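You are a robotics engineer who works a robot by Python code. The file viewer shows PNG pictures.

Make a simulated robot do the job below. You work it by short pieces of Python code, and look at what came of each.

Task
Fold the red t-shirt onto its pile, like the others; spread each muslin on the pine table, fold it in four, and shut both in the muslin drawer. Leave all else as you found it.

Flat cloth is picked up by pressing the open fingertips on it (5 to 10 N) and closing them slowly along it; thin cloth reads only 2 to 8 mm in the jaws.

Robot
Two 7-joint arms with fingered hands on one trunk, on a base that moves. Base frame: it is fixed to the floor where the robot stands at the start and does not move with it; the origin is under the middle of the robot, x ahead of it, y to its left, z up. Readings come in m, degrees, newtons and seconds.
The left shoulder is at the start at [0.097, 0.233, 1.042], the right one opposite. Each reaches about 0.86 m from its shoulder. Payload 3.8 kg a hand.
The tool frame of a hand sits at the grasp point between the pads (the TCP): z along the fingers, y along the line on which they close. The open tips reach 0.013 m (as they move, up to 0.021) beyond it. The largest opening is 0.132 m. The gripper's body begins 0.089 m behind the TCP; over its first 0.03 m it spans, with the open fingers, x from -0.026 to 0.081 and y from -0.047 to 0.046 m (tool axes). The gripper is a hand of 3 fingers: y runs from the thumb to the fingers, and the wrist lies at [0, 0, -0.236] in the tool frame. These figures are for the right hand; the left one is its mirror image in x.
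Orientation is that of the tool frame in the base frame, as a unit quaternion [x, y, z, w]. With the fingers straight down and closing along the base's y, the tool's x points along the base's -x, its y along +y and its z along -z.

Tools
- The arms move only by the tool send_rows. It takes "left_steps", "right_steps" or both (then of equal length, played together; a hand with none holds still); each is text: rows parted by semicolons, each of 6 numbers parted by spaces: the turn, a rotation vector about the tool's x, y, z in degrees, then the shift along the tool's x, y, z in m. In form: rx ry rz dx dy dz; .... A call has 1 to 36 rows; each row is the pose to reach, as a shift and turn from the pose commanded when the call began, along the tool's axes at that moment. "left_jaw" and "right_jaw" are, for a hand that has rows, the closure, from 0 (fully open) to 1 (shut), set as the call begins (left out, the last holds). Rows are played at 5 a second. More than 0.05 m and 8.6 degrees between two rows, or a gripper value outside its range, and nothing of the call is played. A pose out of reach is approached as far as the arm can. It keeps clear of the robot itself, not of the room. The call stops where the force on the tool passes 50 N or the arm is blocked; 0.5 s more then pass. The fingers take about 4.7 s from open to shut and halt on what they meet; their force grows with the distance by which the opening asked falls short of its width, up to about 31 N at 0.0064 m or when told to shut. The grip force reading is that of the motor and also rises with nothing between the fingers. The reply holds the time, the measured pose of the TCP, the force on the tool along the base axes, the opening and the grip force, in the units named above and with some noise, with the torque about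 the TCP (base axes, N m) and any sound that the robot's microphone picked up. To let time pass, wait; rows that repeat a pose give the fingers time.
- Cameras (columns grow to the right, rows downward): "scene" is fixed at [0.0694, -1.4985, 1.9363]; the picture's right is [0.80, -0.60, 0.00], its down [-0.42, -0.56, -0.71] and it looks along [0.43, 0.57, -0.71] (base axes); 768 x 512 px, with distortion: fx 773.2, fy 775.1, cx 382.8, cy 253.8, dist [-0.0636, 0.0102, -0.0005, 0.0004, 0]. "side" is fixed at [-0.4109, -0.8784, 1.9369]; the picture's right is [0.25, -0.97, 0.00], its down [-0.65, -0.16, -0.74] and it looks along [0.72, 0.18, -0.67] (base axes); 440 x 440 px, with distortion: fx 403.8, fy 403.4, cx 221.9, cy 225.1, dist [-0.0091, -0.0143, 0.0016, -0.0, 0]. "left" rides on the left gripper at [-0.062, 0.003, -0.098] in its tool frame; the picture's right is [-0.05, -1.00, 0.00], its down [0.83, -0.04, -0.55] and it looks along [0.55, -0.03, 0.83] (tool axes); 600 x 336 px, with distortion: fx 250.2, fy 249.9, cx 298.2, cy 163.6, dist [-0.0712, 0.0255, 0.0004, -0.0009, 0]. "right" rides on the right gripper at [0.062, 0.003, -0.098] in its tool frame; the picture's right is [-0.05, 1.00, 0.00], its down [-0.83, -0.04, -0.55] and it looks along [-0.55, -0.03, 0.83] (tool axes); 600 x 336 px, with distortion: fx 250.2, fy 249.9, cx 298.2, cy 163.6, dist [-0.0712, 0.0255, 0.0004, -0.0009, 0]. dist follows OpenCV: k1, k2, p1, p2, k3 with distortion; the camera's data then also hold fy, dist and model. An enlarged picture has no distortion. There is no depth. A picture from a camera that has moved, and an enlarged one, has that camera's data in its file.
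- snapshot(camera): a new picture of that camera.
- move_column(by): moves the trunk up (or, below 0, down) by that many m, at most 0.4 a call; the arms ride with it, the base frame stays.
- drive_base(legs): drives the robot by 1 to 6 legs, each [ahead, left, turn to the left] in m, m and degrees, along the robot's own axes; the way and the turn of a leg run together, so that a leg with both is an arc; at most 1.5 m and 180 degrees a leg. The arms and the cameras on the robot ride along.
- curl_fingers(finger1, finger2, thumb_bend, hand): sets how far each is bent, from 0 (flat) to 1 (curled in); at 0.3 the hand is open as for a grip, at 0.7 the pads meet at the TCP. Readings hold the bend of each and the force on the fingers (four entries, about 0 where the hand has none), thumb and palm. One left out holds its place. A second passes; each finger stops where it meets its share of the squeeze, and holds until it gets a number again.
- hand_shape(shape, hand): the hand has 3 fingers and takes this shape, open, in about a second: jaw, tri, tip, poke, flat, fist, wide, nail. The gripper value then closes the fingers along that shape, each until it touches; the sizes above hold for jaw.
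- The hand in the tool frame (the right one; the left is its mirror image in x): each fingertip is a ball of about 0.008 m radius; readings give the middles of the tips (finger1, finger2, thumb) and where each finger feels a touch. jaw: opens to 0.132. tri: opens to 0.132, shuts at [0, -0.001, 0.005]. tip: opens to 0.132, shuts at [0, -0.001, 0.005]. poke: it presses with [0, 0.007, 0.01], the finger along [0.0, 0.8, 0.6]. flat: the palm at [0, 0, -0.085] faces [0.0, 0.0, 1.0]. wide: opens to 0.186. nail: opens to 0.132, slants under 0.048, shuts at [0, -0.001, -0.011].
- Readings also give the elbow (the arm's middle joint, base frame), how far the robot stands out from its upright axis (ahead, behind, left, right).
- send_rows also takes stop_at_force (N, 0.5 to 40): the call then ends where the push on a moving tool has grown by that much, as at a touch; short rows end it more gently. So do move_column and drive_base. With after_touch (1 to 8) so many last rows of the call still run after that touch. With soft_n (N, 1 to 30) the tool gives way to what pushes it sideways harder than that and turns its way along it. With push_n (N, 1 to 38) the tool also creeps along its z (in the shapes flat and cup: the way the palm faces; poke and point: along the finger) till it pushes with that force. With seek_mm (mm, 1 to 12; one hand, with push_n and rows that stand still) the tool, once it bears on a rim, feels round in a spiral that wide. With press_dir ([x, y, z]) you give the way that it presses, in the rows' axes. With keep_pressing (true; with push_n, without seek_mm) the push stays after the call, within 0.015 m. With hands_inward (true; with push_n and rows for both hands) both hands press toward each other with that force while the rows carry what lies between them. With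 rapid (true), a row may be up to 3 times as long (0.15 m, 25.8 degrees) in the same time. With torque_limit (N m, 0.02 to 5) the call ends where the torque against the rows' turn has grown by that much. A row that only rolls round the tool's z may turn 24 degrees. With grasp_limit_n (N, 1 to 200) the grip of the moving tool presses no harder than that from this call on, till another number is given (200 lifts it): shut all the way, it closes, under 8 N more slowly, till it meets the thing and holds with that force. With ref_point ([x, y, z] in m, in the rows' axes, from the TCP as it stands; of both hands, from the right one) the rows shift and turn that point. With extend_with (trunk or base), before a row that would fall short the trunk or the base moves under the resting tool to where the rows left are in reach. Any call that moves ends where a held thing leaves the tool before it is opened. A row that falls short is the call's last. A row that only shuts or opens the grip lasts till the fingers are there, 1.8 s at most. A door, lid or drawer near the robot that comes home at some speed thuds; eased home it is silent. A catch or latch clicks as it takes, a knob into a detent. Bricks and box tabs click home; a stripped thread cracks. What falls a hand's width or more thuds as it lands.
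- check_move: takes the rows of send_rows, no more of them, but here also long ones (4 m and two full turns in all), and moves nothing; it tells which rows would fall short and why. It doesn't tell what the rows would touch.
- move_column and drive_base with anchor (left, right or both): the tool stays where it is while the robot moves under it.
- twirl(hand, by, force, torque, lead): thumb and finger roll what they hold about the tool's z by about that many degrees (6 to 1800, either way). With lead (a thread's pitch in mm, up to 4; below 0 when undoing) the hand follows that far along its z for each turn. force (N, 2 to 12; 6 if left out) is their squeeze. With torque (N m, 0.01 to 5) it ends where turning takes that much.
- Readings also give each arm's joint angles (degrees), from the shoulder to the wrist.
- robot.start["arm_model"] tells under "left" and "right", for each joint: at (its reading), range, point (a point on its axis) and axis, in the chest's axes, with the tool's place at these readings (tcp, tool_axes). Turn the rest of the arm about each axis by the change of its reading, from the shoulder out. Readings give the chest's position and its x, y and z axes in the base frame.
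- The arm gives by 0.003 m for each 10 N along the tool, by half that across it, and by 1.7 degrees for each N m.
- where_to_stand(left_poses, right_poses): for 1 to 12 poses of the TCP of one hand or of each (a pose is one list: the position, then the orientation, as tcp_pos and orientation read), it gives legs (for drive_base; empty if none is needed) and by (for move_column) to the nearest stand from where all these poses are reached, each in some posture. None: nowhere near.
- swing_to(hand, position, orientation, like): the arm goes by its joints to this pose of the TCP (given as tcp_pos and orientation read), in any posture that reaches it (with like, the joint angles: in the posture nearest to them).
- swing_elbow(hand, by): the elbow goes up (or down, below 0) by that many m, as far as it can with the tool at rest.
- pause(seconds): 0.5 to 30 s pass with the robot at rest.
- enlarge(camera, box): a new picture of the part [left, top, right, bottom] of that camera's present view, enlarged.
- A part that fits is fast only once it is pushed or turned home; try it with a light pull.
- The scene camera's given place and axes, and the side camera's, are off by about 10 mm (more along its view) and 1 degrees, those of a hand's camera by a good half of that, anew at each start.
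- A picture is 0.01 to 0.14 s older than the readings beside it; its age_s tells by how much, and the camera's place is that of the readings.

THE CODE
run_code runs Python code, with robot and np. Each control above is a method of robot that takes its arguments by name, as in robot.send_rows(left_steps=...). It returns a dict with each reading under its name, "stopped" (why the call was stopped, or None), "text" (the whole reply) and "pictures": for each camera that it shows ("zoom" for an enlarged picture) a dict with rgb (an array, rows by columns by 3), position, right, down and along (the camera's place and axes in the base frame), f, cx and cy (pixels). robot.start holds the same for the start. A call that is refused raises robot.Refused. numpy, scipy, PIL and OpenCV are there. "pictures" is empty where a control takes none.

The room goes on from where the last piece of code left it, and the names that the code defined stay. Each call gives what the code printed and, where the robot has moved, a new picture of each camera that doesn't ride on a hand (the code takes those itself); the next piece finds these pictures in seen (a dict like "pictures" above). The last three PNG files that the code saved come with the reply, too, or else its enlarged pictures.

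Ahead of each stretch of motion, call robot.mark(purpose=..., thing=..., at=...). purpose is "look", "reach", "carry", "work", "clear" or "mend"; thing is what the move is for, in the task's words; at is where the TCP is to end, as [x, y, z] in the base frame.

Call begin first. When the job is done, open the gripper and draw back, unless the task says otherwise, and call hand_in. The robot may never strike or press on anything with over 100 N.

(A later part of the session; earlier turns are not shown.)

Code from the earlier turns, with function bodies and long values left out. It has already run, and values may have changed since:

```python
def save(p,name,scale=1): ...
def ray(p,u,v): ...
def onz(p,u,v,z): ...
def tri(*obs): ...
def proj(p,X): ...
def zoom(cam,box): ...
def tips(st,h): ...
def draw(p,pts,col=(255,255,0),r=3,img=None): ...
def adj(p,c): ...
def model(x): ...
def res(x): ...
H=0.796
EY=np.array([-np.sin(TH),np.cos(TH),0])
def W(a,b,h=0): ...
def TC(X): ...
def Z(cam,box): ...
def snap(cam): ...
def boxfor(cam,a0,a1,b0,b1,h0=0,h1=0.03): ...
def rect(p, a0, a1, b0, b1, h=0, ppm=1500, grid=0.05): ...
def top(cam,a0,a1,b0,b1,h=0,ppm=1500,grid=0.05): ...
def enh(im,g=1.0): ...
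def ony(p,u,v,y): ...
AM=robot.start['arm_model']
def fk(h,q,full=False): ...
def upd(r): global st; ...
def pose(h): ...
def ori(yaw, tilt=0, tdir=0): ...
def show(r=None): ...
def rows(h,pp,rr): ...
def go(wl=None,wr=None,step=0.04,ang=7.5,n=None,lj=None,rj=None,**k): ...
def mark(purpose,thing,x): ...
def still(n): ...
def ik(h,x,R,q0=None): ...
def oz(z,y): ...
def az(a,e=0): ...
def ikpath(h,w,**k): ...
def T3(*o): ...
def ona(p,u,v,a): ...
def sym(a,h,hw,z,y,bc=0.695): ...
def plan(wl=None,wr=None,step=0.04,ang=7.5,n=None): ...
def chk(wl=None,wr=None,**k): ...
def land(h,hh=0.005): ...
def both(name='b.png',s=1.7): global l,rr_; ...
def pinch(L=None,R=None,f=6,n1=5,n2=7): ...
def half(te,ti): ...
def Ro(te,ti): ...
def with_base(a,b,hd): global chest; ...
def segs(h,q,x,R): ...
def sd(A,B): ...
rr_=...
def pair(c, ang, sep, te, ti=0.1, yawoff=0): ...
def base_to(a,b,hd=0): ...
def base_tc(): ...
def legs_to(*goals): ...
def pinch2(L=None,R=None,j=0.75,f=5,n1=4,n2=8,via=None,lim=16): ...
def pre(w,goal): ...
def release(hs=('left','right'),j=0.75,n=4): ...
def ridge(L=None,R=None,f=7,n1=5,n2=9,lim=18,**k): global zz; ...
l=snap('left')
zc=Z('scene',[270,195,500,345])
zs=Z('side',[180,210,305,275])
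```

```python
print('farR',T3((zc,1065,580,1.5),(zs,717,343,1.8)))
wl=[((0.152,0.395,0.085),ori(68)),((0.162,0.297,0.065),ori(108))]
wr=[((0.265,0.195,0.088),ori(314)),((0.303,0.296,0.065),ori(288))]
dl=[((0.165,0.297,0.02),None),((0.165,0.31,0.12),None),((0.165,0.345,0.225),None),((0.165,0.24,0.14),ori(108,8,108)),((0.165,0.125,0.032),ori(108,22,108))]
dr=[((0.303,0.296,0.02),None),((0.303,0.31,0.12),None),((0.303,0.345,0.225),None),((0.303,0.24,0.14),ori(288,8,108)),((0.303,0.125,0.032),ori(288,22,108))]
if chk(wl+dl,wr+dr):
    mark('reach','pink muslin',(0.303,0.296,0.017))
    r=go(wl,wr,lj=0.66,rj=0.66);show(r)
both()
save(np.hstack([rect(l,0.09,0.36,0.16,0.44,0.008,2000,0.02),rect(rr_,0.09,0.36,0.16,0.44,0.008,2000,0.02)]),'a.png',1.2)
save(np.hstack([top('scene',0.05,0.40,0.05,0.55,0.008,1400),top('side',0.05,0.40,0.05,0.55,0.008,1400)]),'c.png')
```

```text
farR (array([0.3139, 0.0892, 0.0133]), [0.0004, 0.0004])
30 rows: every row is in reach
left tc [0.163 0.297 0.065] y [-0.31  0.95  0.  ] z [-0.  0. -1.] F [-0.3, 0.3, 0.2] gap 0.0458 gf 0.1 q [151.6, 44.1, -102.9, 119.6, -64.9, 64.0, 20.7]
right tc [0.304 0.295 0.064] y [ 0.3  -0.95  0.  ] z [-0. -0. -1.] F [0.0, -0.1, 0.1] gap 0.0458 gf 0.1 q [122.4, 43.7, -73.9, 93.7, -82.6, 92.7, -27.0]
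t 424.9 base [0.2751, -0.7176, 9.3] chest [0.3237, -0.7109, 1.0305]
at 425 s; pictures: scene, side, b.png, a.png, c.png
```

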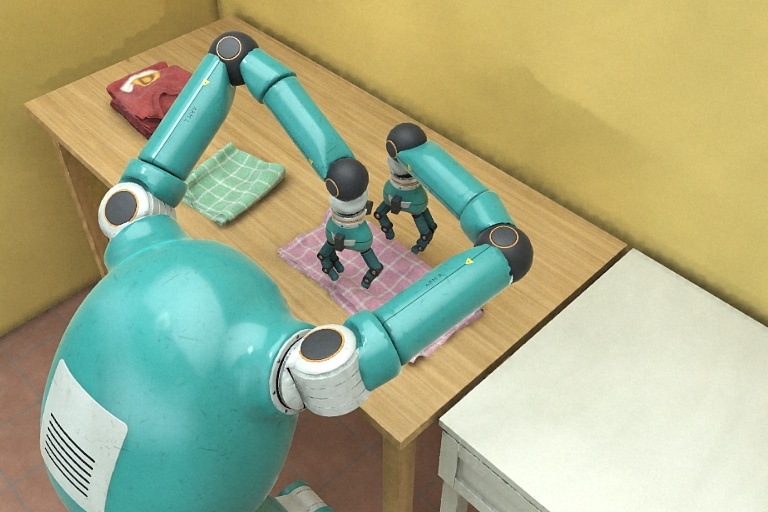

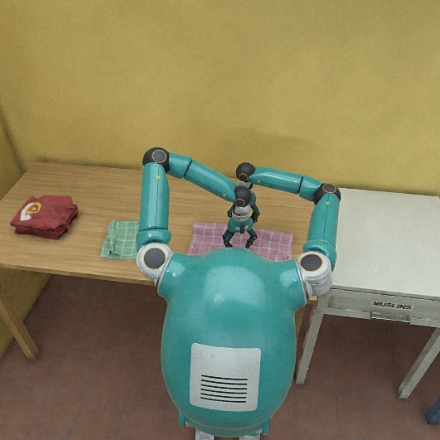

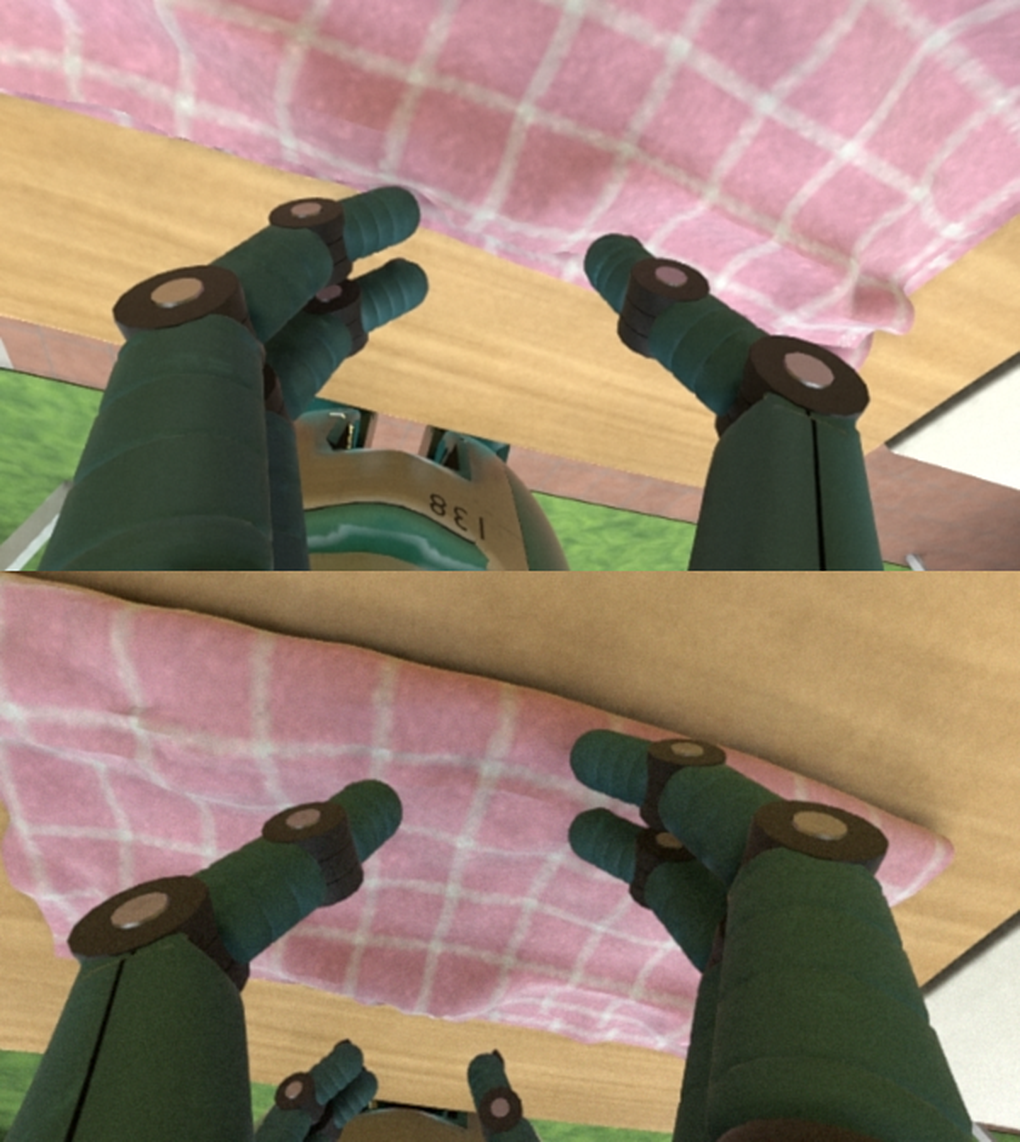

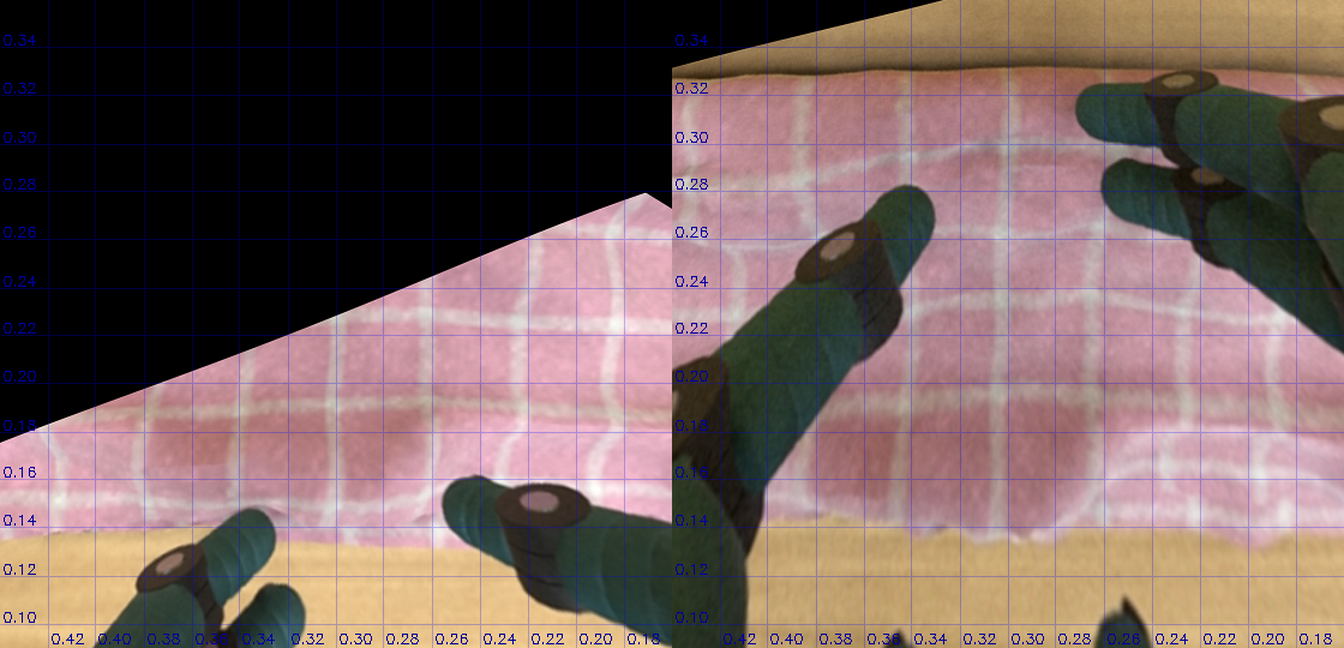

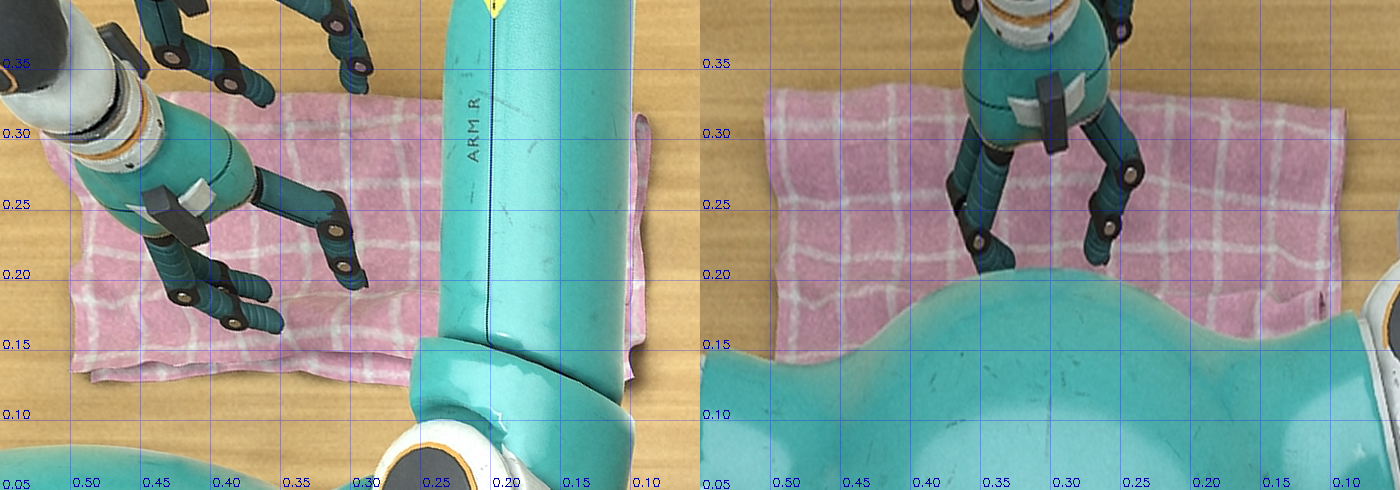

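```python
wl=[((0.166,0.298,0.045),ori(108)),((0.166,0.298,0.021),ori(108))]
wr=[((0.303,0.297,0.045),ori(288)),((0.303,0.297,0.021),ori(288))]
if chk(wl,wr):
    ridge(wl,wr)
both()
save(np.hstack([top('scene',0.05,0.40,0.05,0.55,0.008,1400),top('side',0.05,0.40,0.05,0.55,0.008,1400)]),'c.png')
```

```text
2 rows: every row is in reach
pressed [(array([0.166, 0.298, 0.018]), [-0.5, 0.5, 8.3]), (array([0.303, 0.298, 0.016]), [-0.4, -0.9, 9.3])]
left tc [0.166 0.298 0.018] y [-0.31  0.95 -0.  ] z [ 0. -0. -1.] F [-0.1, 0.8, 7.6] gap 0.0011 gf 18.1 q [147.4, 41.4, -106.6, 120.6, -72.4, 59.0, 24.3]
right tc [0.302 0.298 0.015] y [ 0.31 -0.95 -0.  ] z [ 0.  0. -1.] F [-0.7, -0.7, 7.4] gap 0.0 gf 17.8 q [118.9, 42.8, -77.5, 94.7, -86.3, 87.5, -26.9]
t 432.1 base [0.2751, -0.7176, 9.3] chest [0.323, -0.711, 1.0312]
[[-0.0118, 0.0088, 0.0044], [0.0118, 0.0063, 0.0048], [-0.0003, -0.0095, 0.0031]]
[[0.0122, 0.0008, 0.005], [-0.0114, 0.0022, 0.0045], [-0.0002, -0.012, 0.0036]]
at 433 s; pictures: scene, side, a.png, b.png, c.png
```

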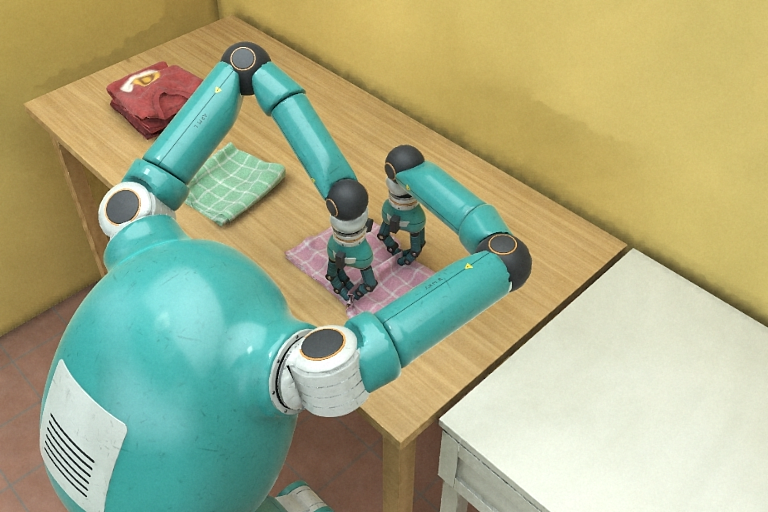

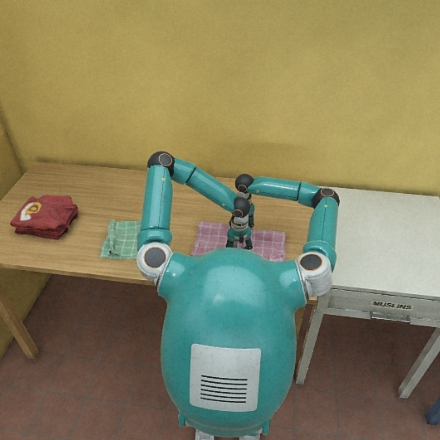

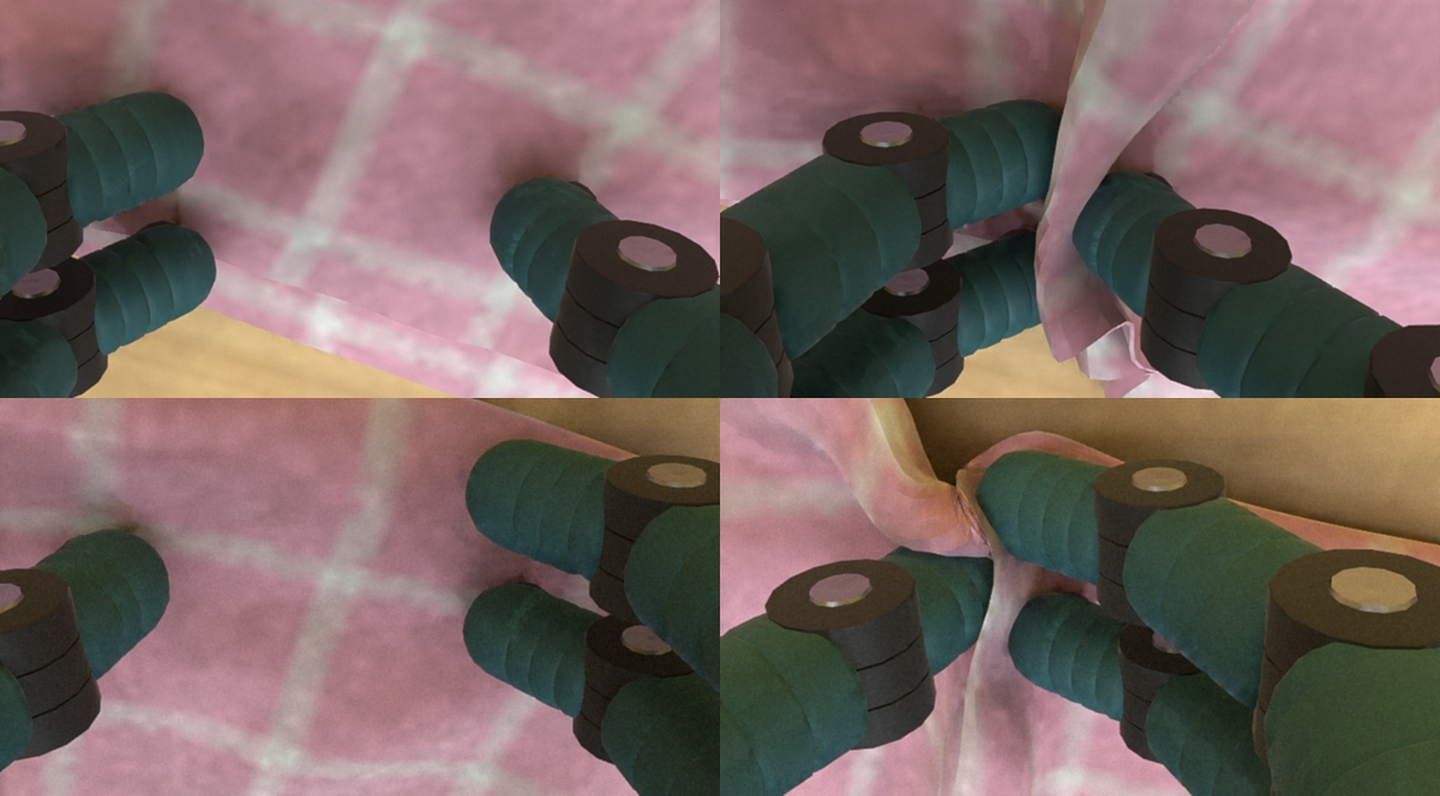

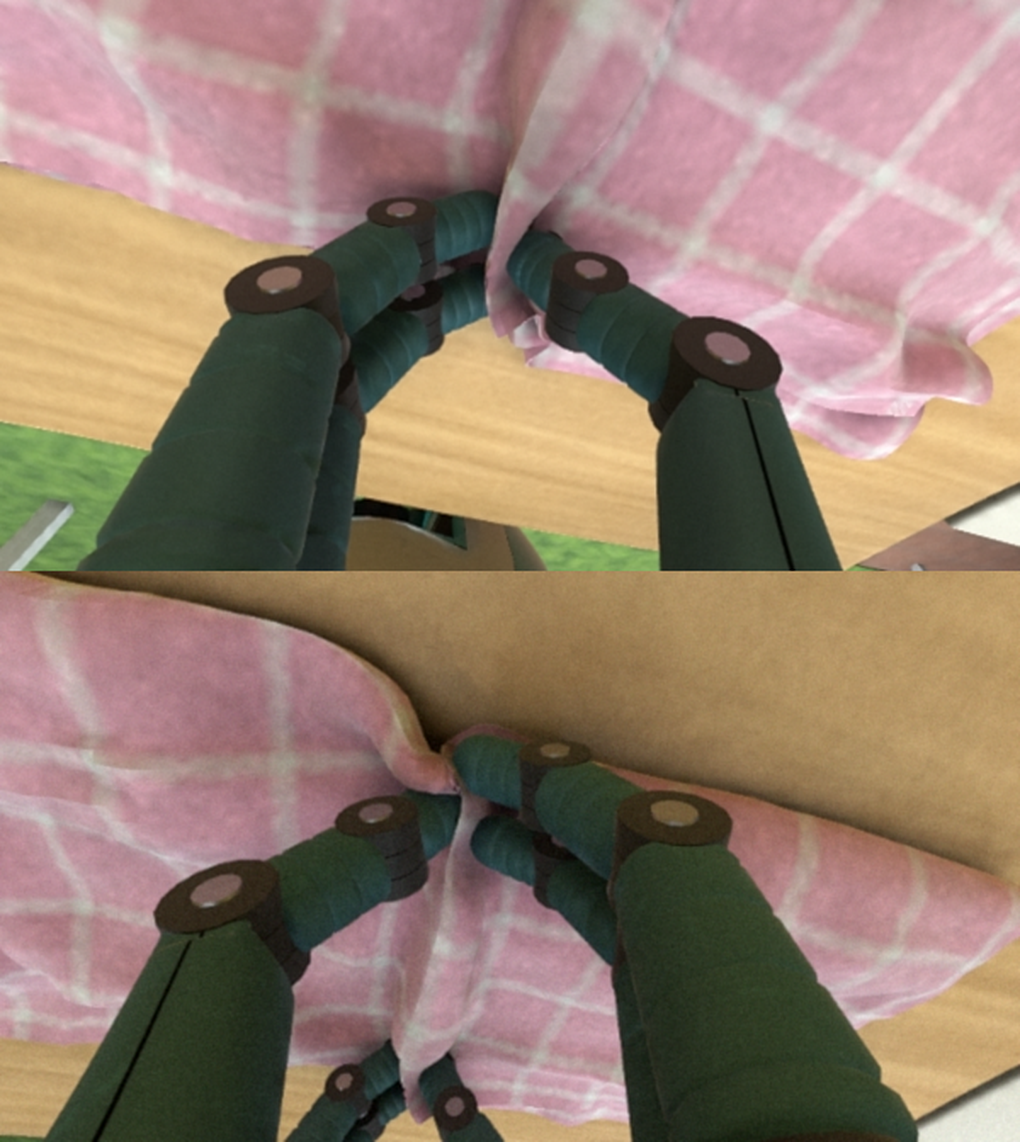

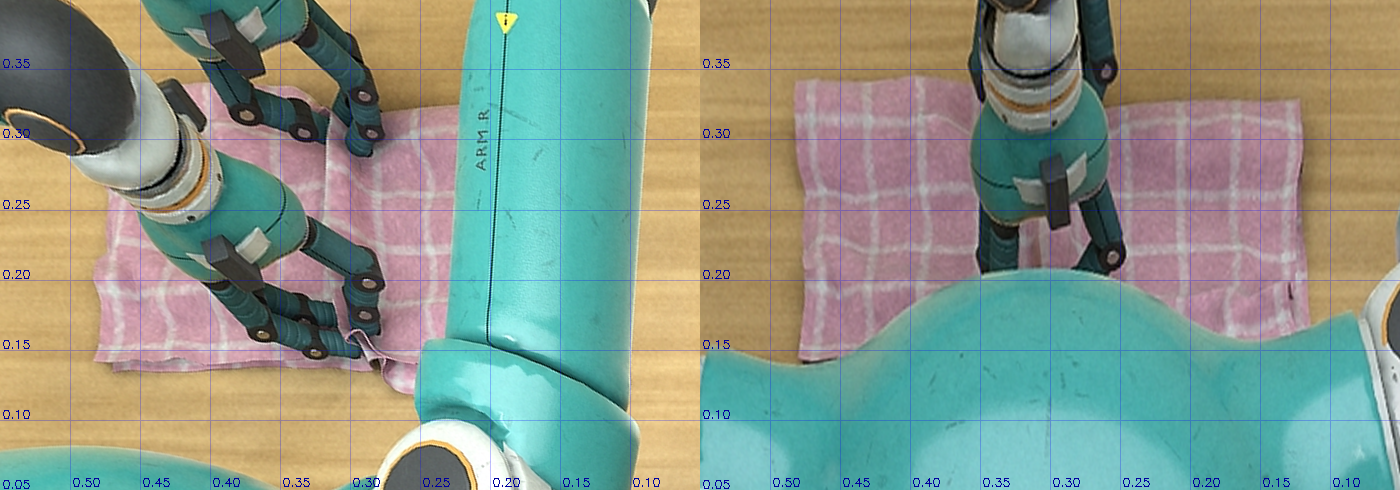

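```python
wl=[((0.166,0.300,0.06),ori(108)),((0.166,0.31,0.14),ori(108)),((0.166,0.335,0.225),ori(108))]
wr=[((0.303,0.300,0.06),ori(288)),((0.304,0.31,0.14),ori(288)),((0.305,0.335,0.225),ori(288))]
if chk(wl,wr):
    mark('work','pink muslin',(0.305,0.335,0.225))
    r=go(wl,wr,step=0.018);show(r)
both()
zc=Z('scene',[280,130,450,320]);save(zc,'c.png',1.5)
zs=Z('side',[195,175,285,265]);save(zs,'a.png',1.6)
```

```text
6 rows: every row is in reach
left tc [0.167 0.335 0.222] y [-0.31  0.95  0.  ] z [-0.01  0.   -1.  ] F [0.8, 0.5, 0.0] gap 0.0004 gf 18.1 q [153.7, 55.8, -82.5, 111.2, -52.6, 90.6, 13.2]
right tc [0.306 0.335 0.221] y [ 0.3  -0.95  0.  ] z [-0. -0. -1.] F [-1.3, -0.4, 0.0] gap 0.0 gf 17.6 q [141.2, 36.9, -73.5, 73.9, -69.6, 103.8, -33.0]
t 435.5 base [0.2751, -0.7175, 9.3] chest [0.3242, -0.7109, 1.0302]
at 437 s; pictures: scene, side, b.png, c.png, a.png
```

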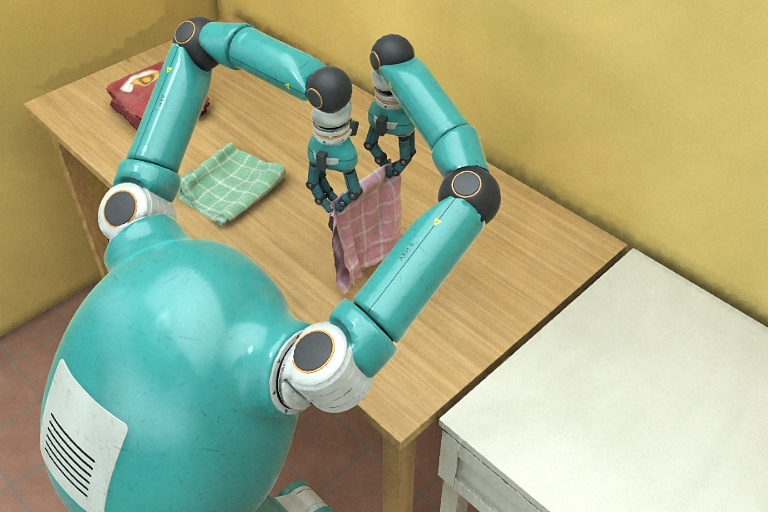

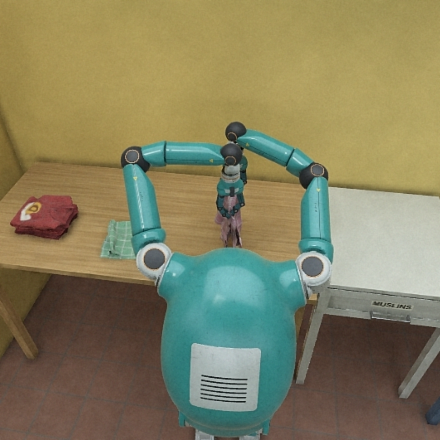

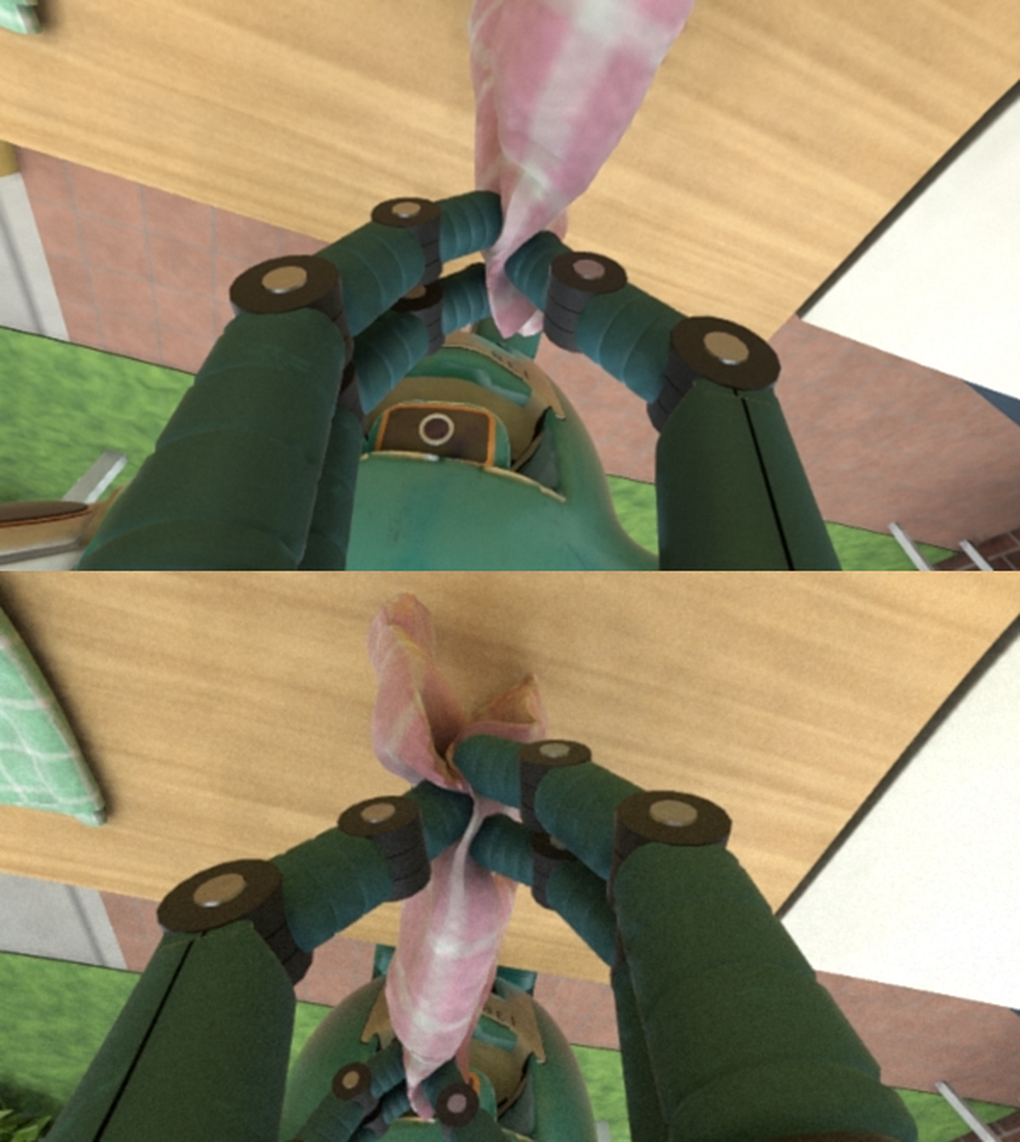

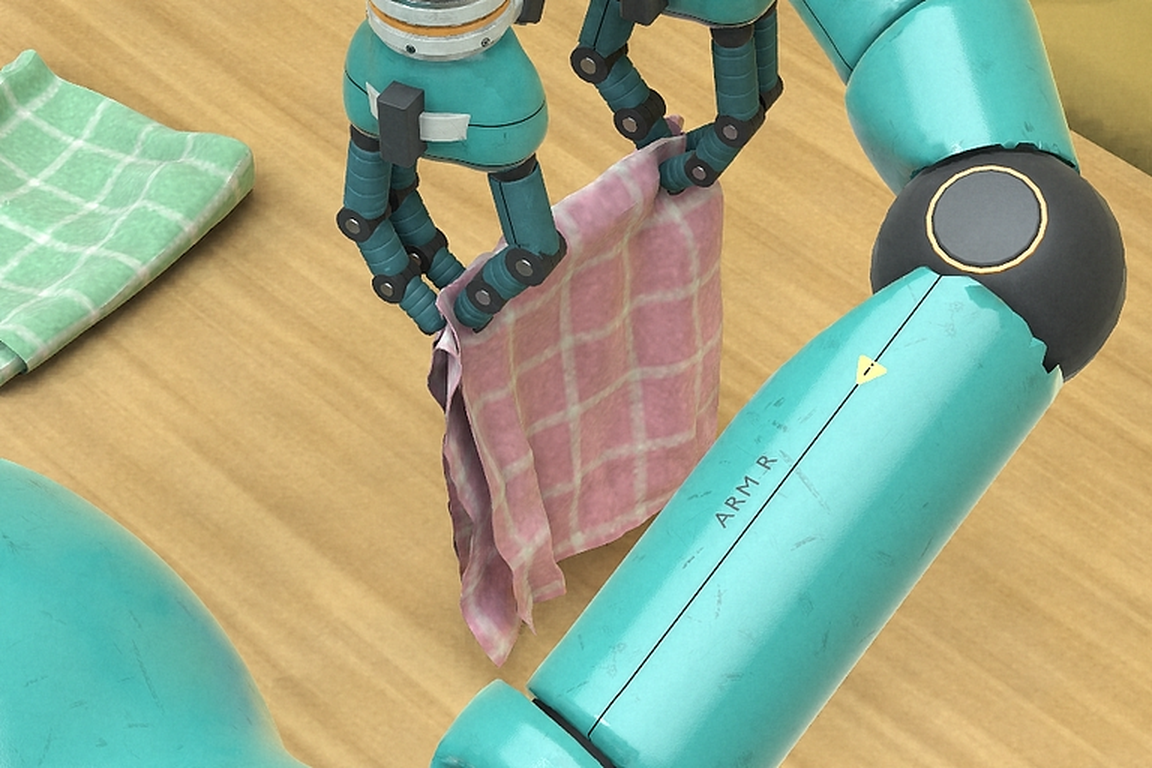

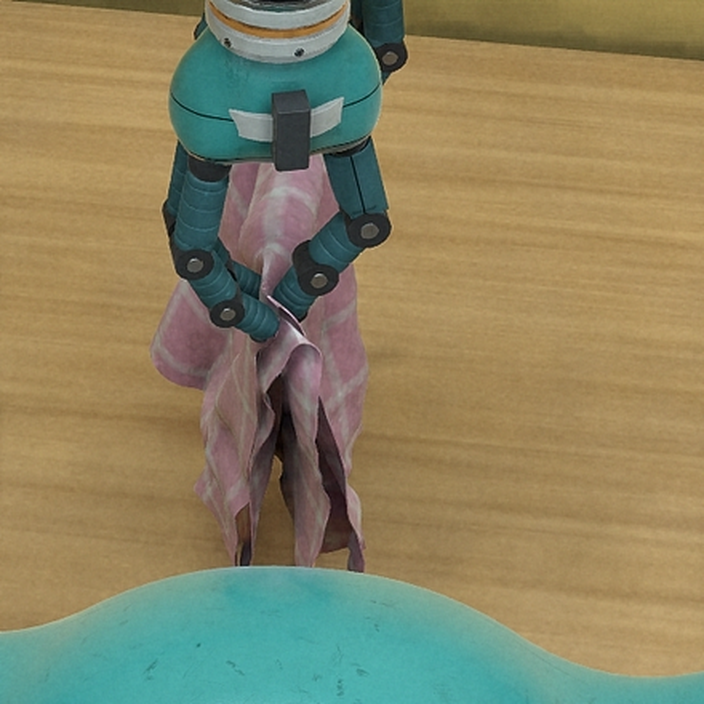

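```python
for n,u,v in(('inner near',500,665),('outer near',533,632),('outer 2',565,592),('mid',660,512)):
    o,d=ray(zc,u/1.5,v/1.5);print(n,[TC(o+d*(b-TC(o)[1])/(d@EY)).round(3) for b in(0.29,0.31)])
print('farL',T3((zs,190,385,1.6),(rr_,405,597-571,1.7)))
o,d=ray(rr_,533/1.7,(677-571)/1.7);print([TC(onz(rr_,533/1.7,(677-571)/1.7,H+h)).round(3) for h in(0.02,0.04)])
```

```text
inner near [array([0.143, 0.29 , 0.029]), array([0.16, 0.31, 0.  ])]
outer near [array([0.165, 0.29 , 0.036]), array([0.182, 0.31 , 0.007])]
outer 2 [array([0.186, 0.29 , 0.048]), array([0.204, 0.31 , 0.02 ])]
mid [array([0.25 , 0.29 , 0.058]), array([0.269, 0.31 , 0.03 ])]
farL (array([0.3364, 0.4027, 0.0077]), [0.0063, 0.0063])
[array([0.312, 0.317, 0.02 ]), array([0.315, 0.319, 0.04 ])]
at 437 s; pictures: none, as the robot has not moved
```

```python
path=[(0.322,0.200,0),(0.275,0.180,2),(0.222,0.145,6),(0.165,0.092,12),(0.128,0.052,16),(0.108,0.031,18)]
wl=[((0.167,b,h),ori(108,t,108)) for b,h,t in path]
wr=[((0.306,b,h),ori(288,t,108)) for b,h,t in path]
if chk(wl,wr):
    mark('work','pink muslin',(0.306,0.108,0.031))
    r=go(wl,wr,step=0.018);show(r)
both()
save(np.hstack([top('scene',0.05,0.40,0.0,0.42,0.012,1600),top('side',0.05,0.40,0.0,0.42,0.012,1600)]),'c.png')
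zc=Z('scene',[330,220,520,390]);save(zc,'a.png',1.4)
```

```text
8 rows: every row is in reach
left tc [0.166 0.108 0.03 ] y [-0.29  0.91  0.31] z [-0.09  0.3  -0.95] F [2.6, 1.0, 0.4] gap 0.0002 gf 17.5 q [143.7, -4.0, -94.5, 58.4, -59.6, 93.7, 11.6]
right tc [0.306 0.107 0.032] y [ 0.29 -0.9  -0.31] z [-0.1   0.3  -0.95] F [-3.0, -0.3, 0.0] gap 0.0 gf 17.7 q [105.5, 80.7, -70.5, 106.0, -69.4, 76.7, -56.5]
t 441.5 base [0.2751, -0.7176, 9.3] chest [0.3241, -0.711, 1.0302]
at 441 s; pictures: scene, side, b.png, c.png, a.png
```

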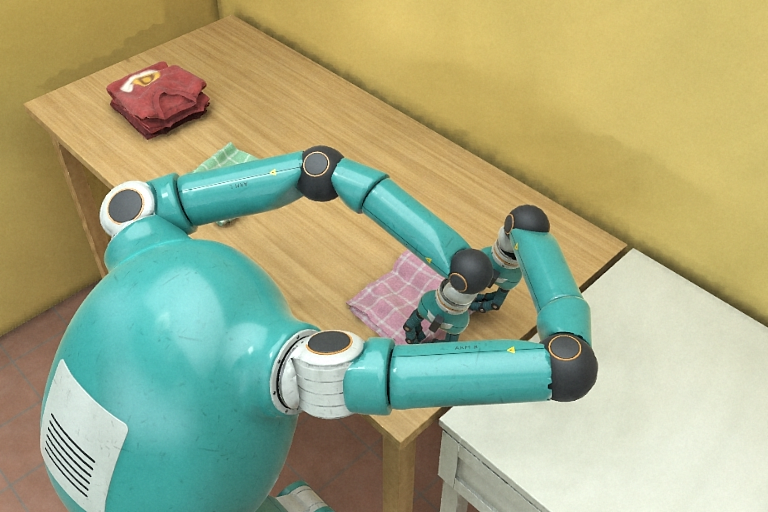

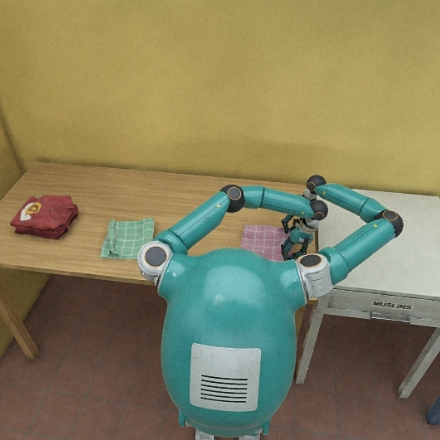

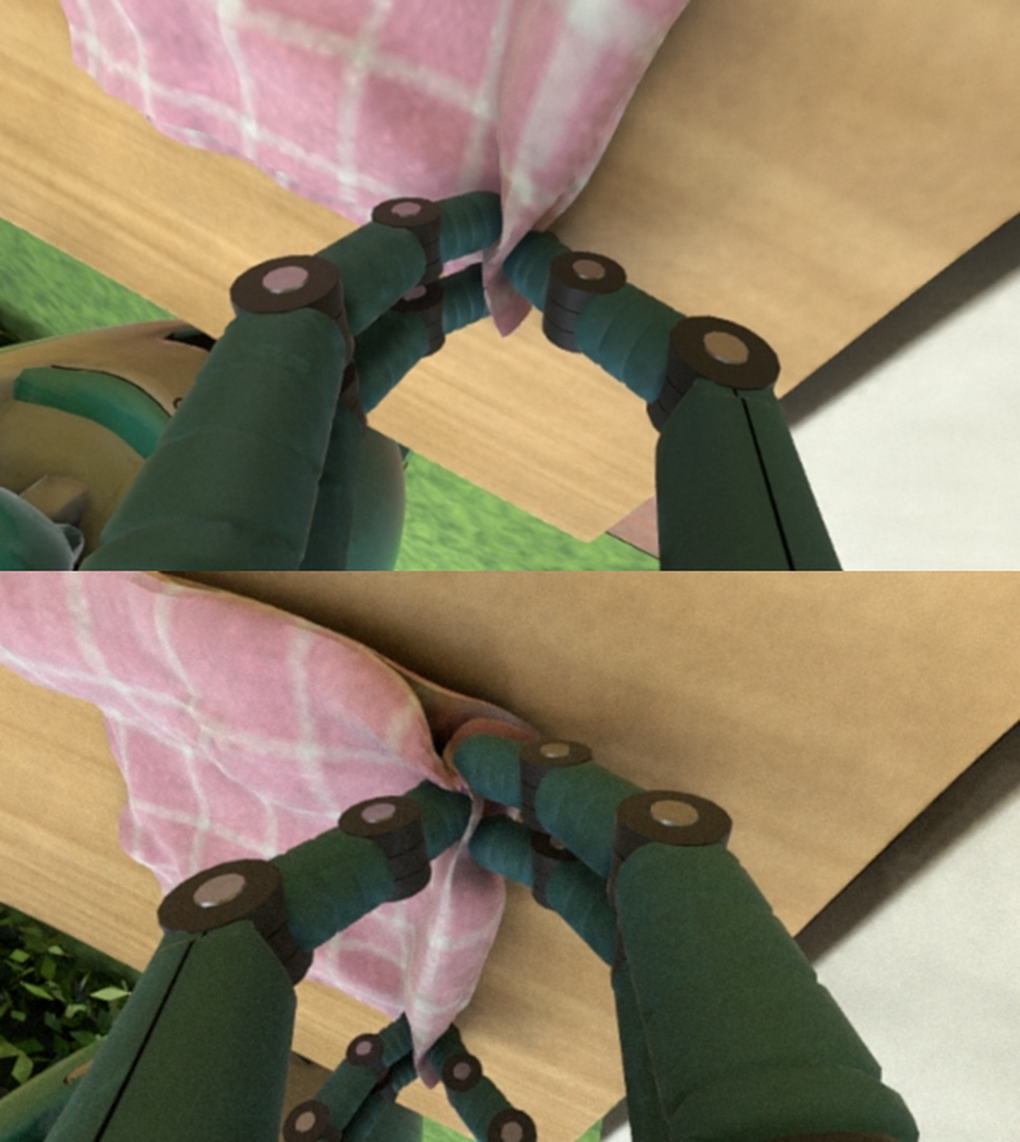

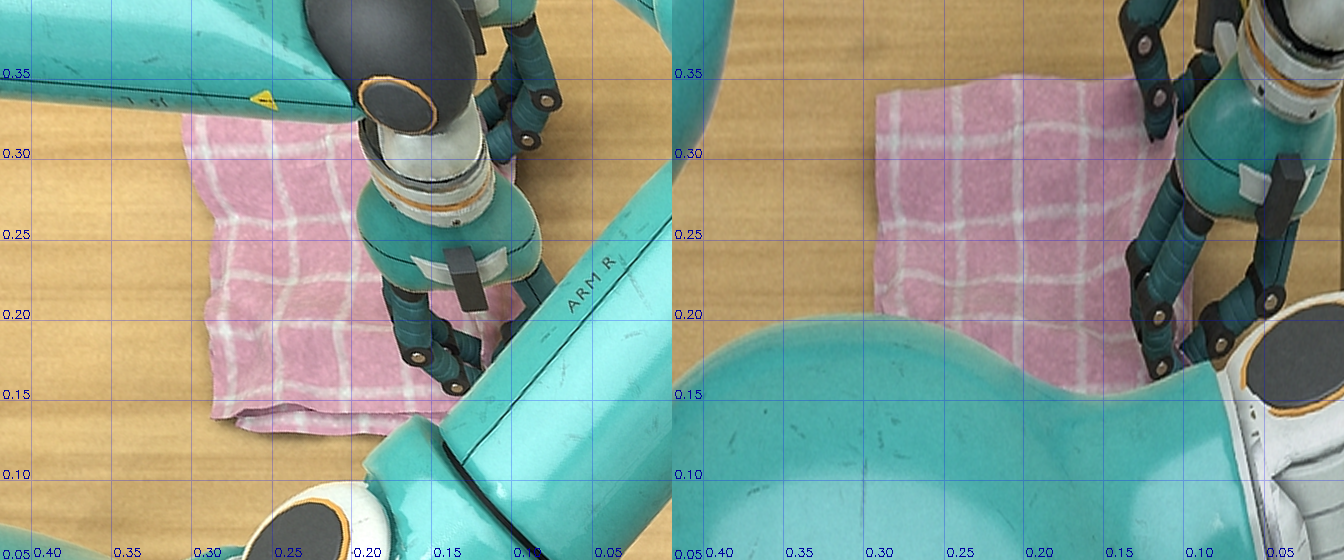

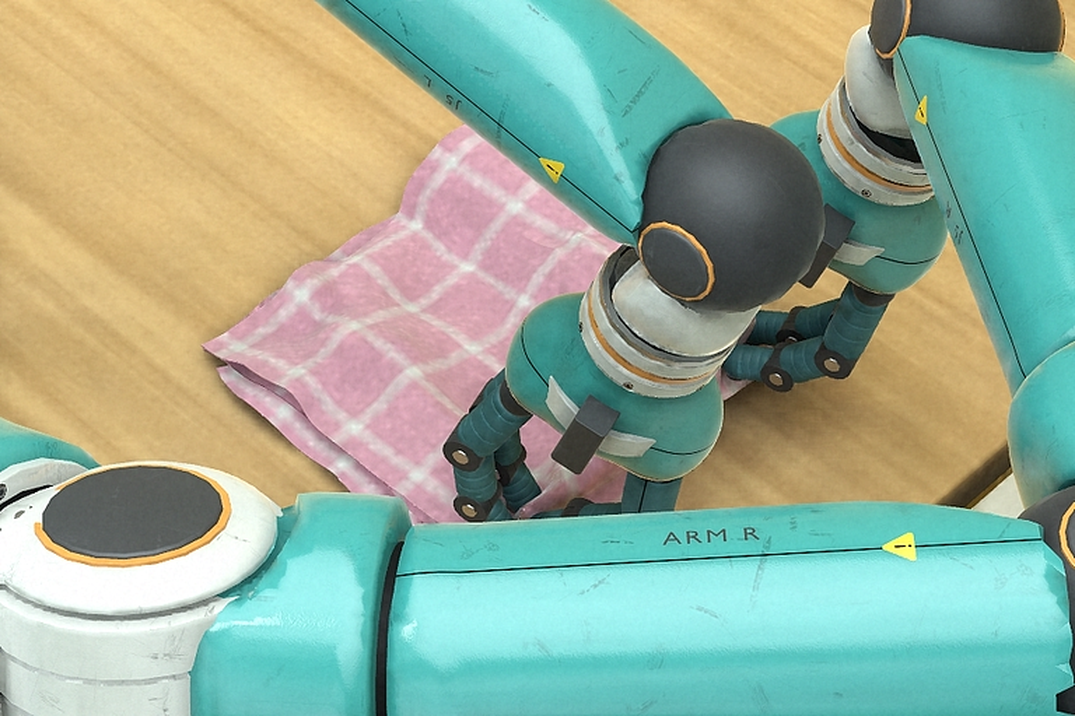

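```python
zc=Z('scene',[340,280,420,345]);save(zc,'a.png',1.5)
zr=zoom('right',[0,0,330,185]);save(zr,'b.png',1.7)
zl=zoom('left',[20,0,300,160]);save(zl,'c.png',1.7)
```

```text
at 441 s; pictures: a.png, b.png, c.png
```

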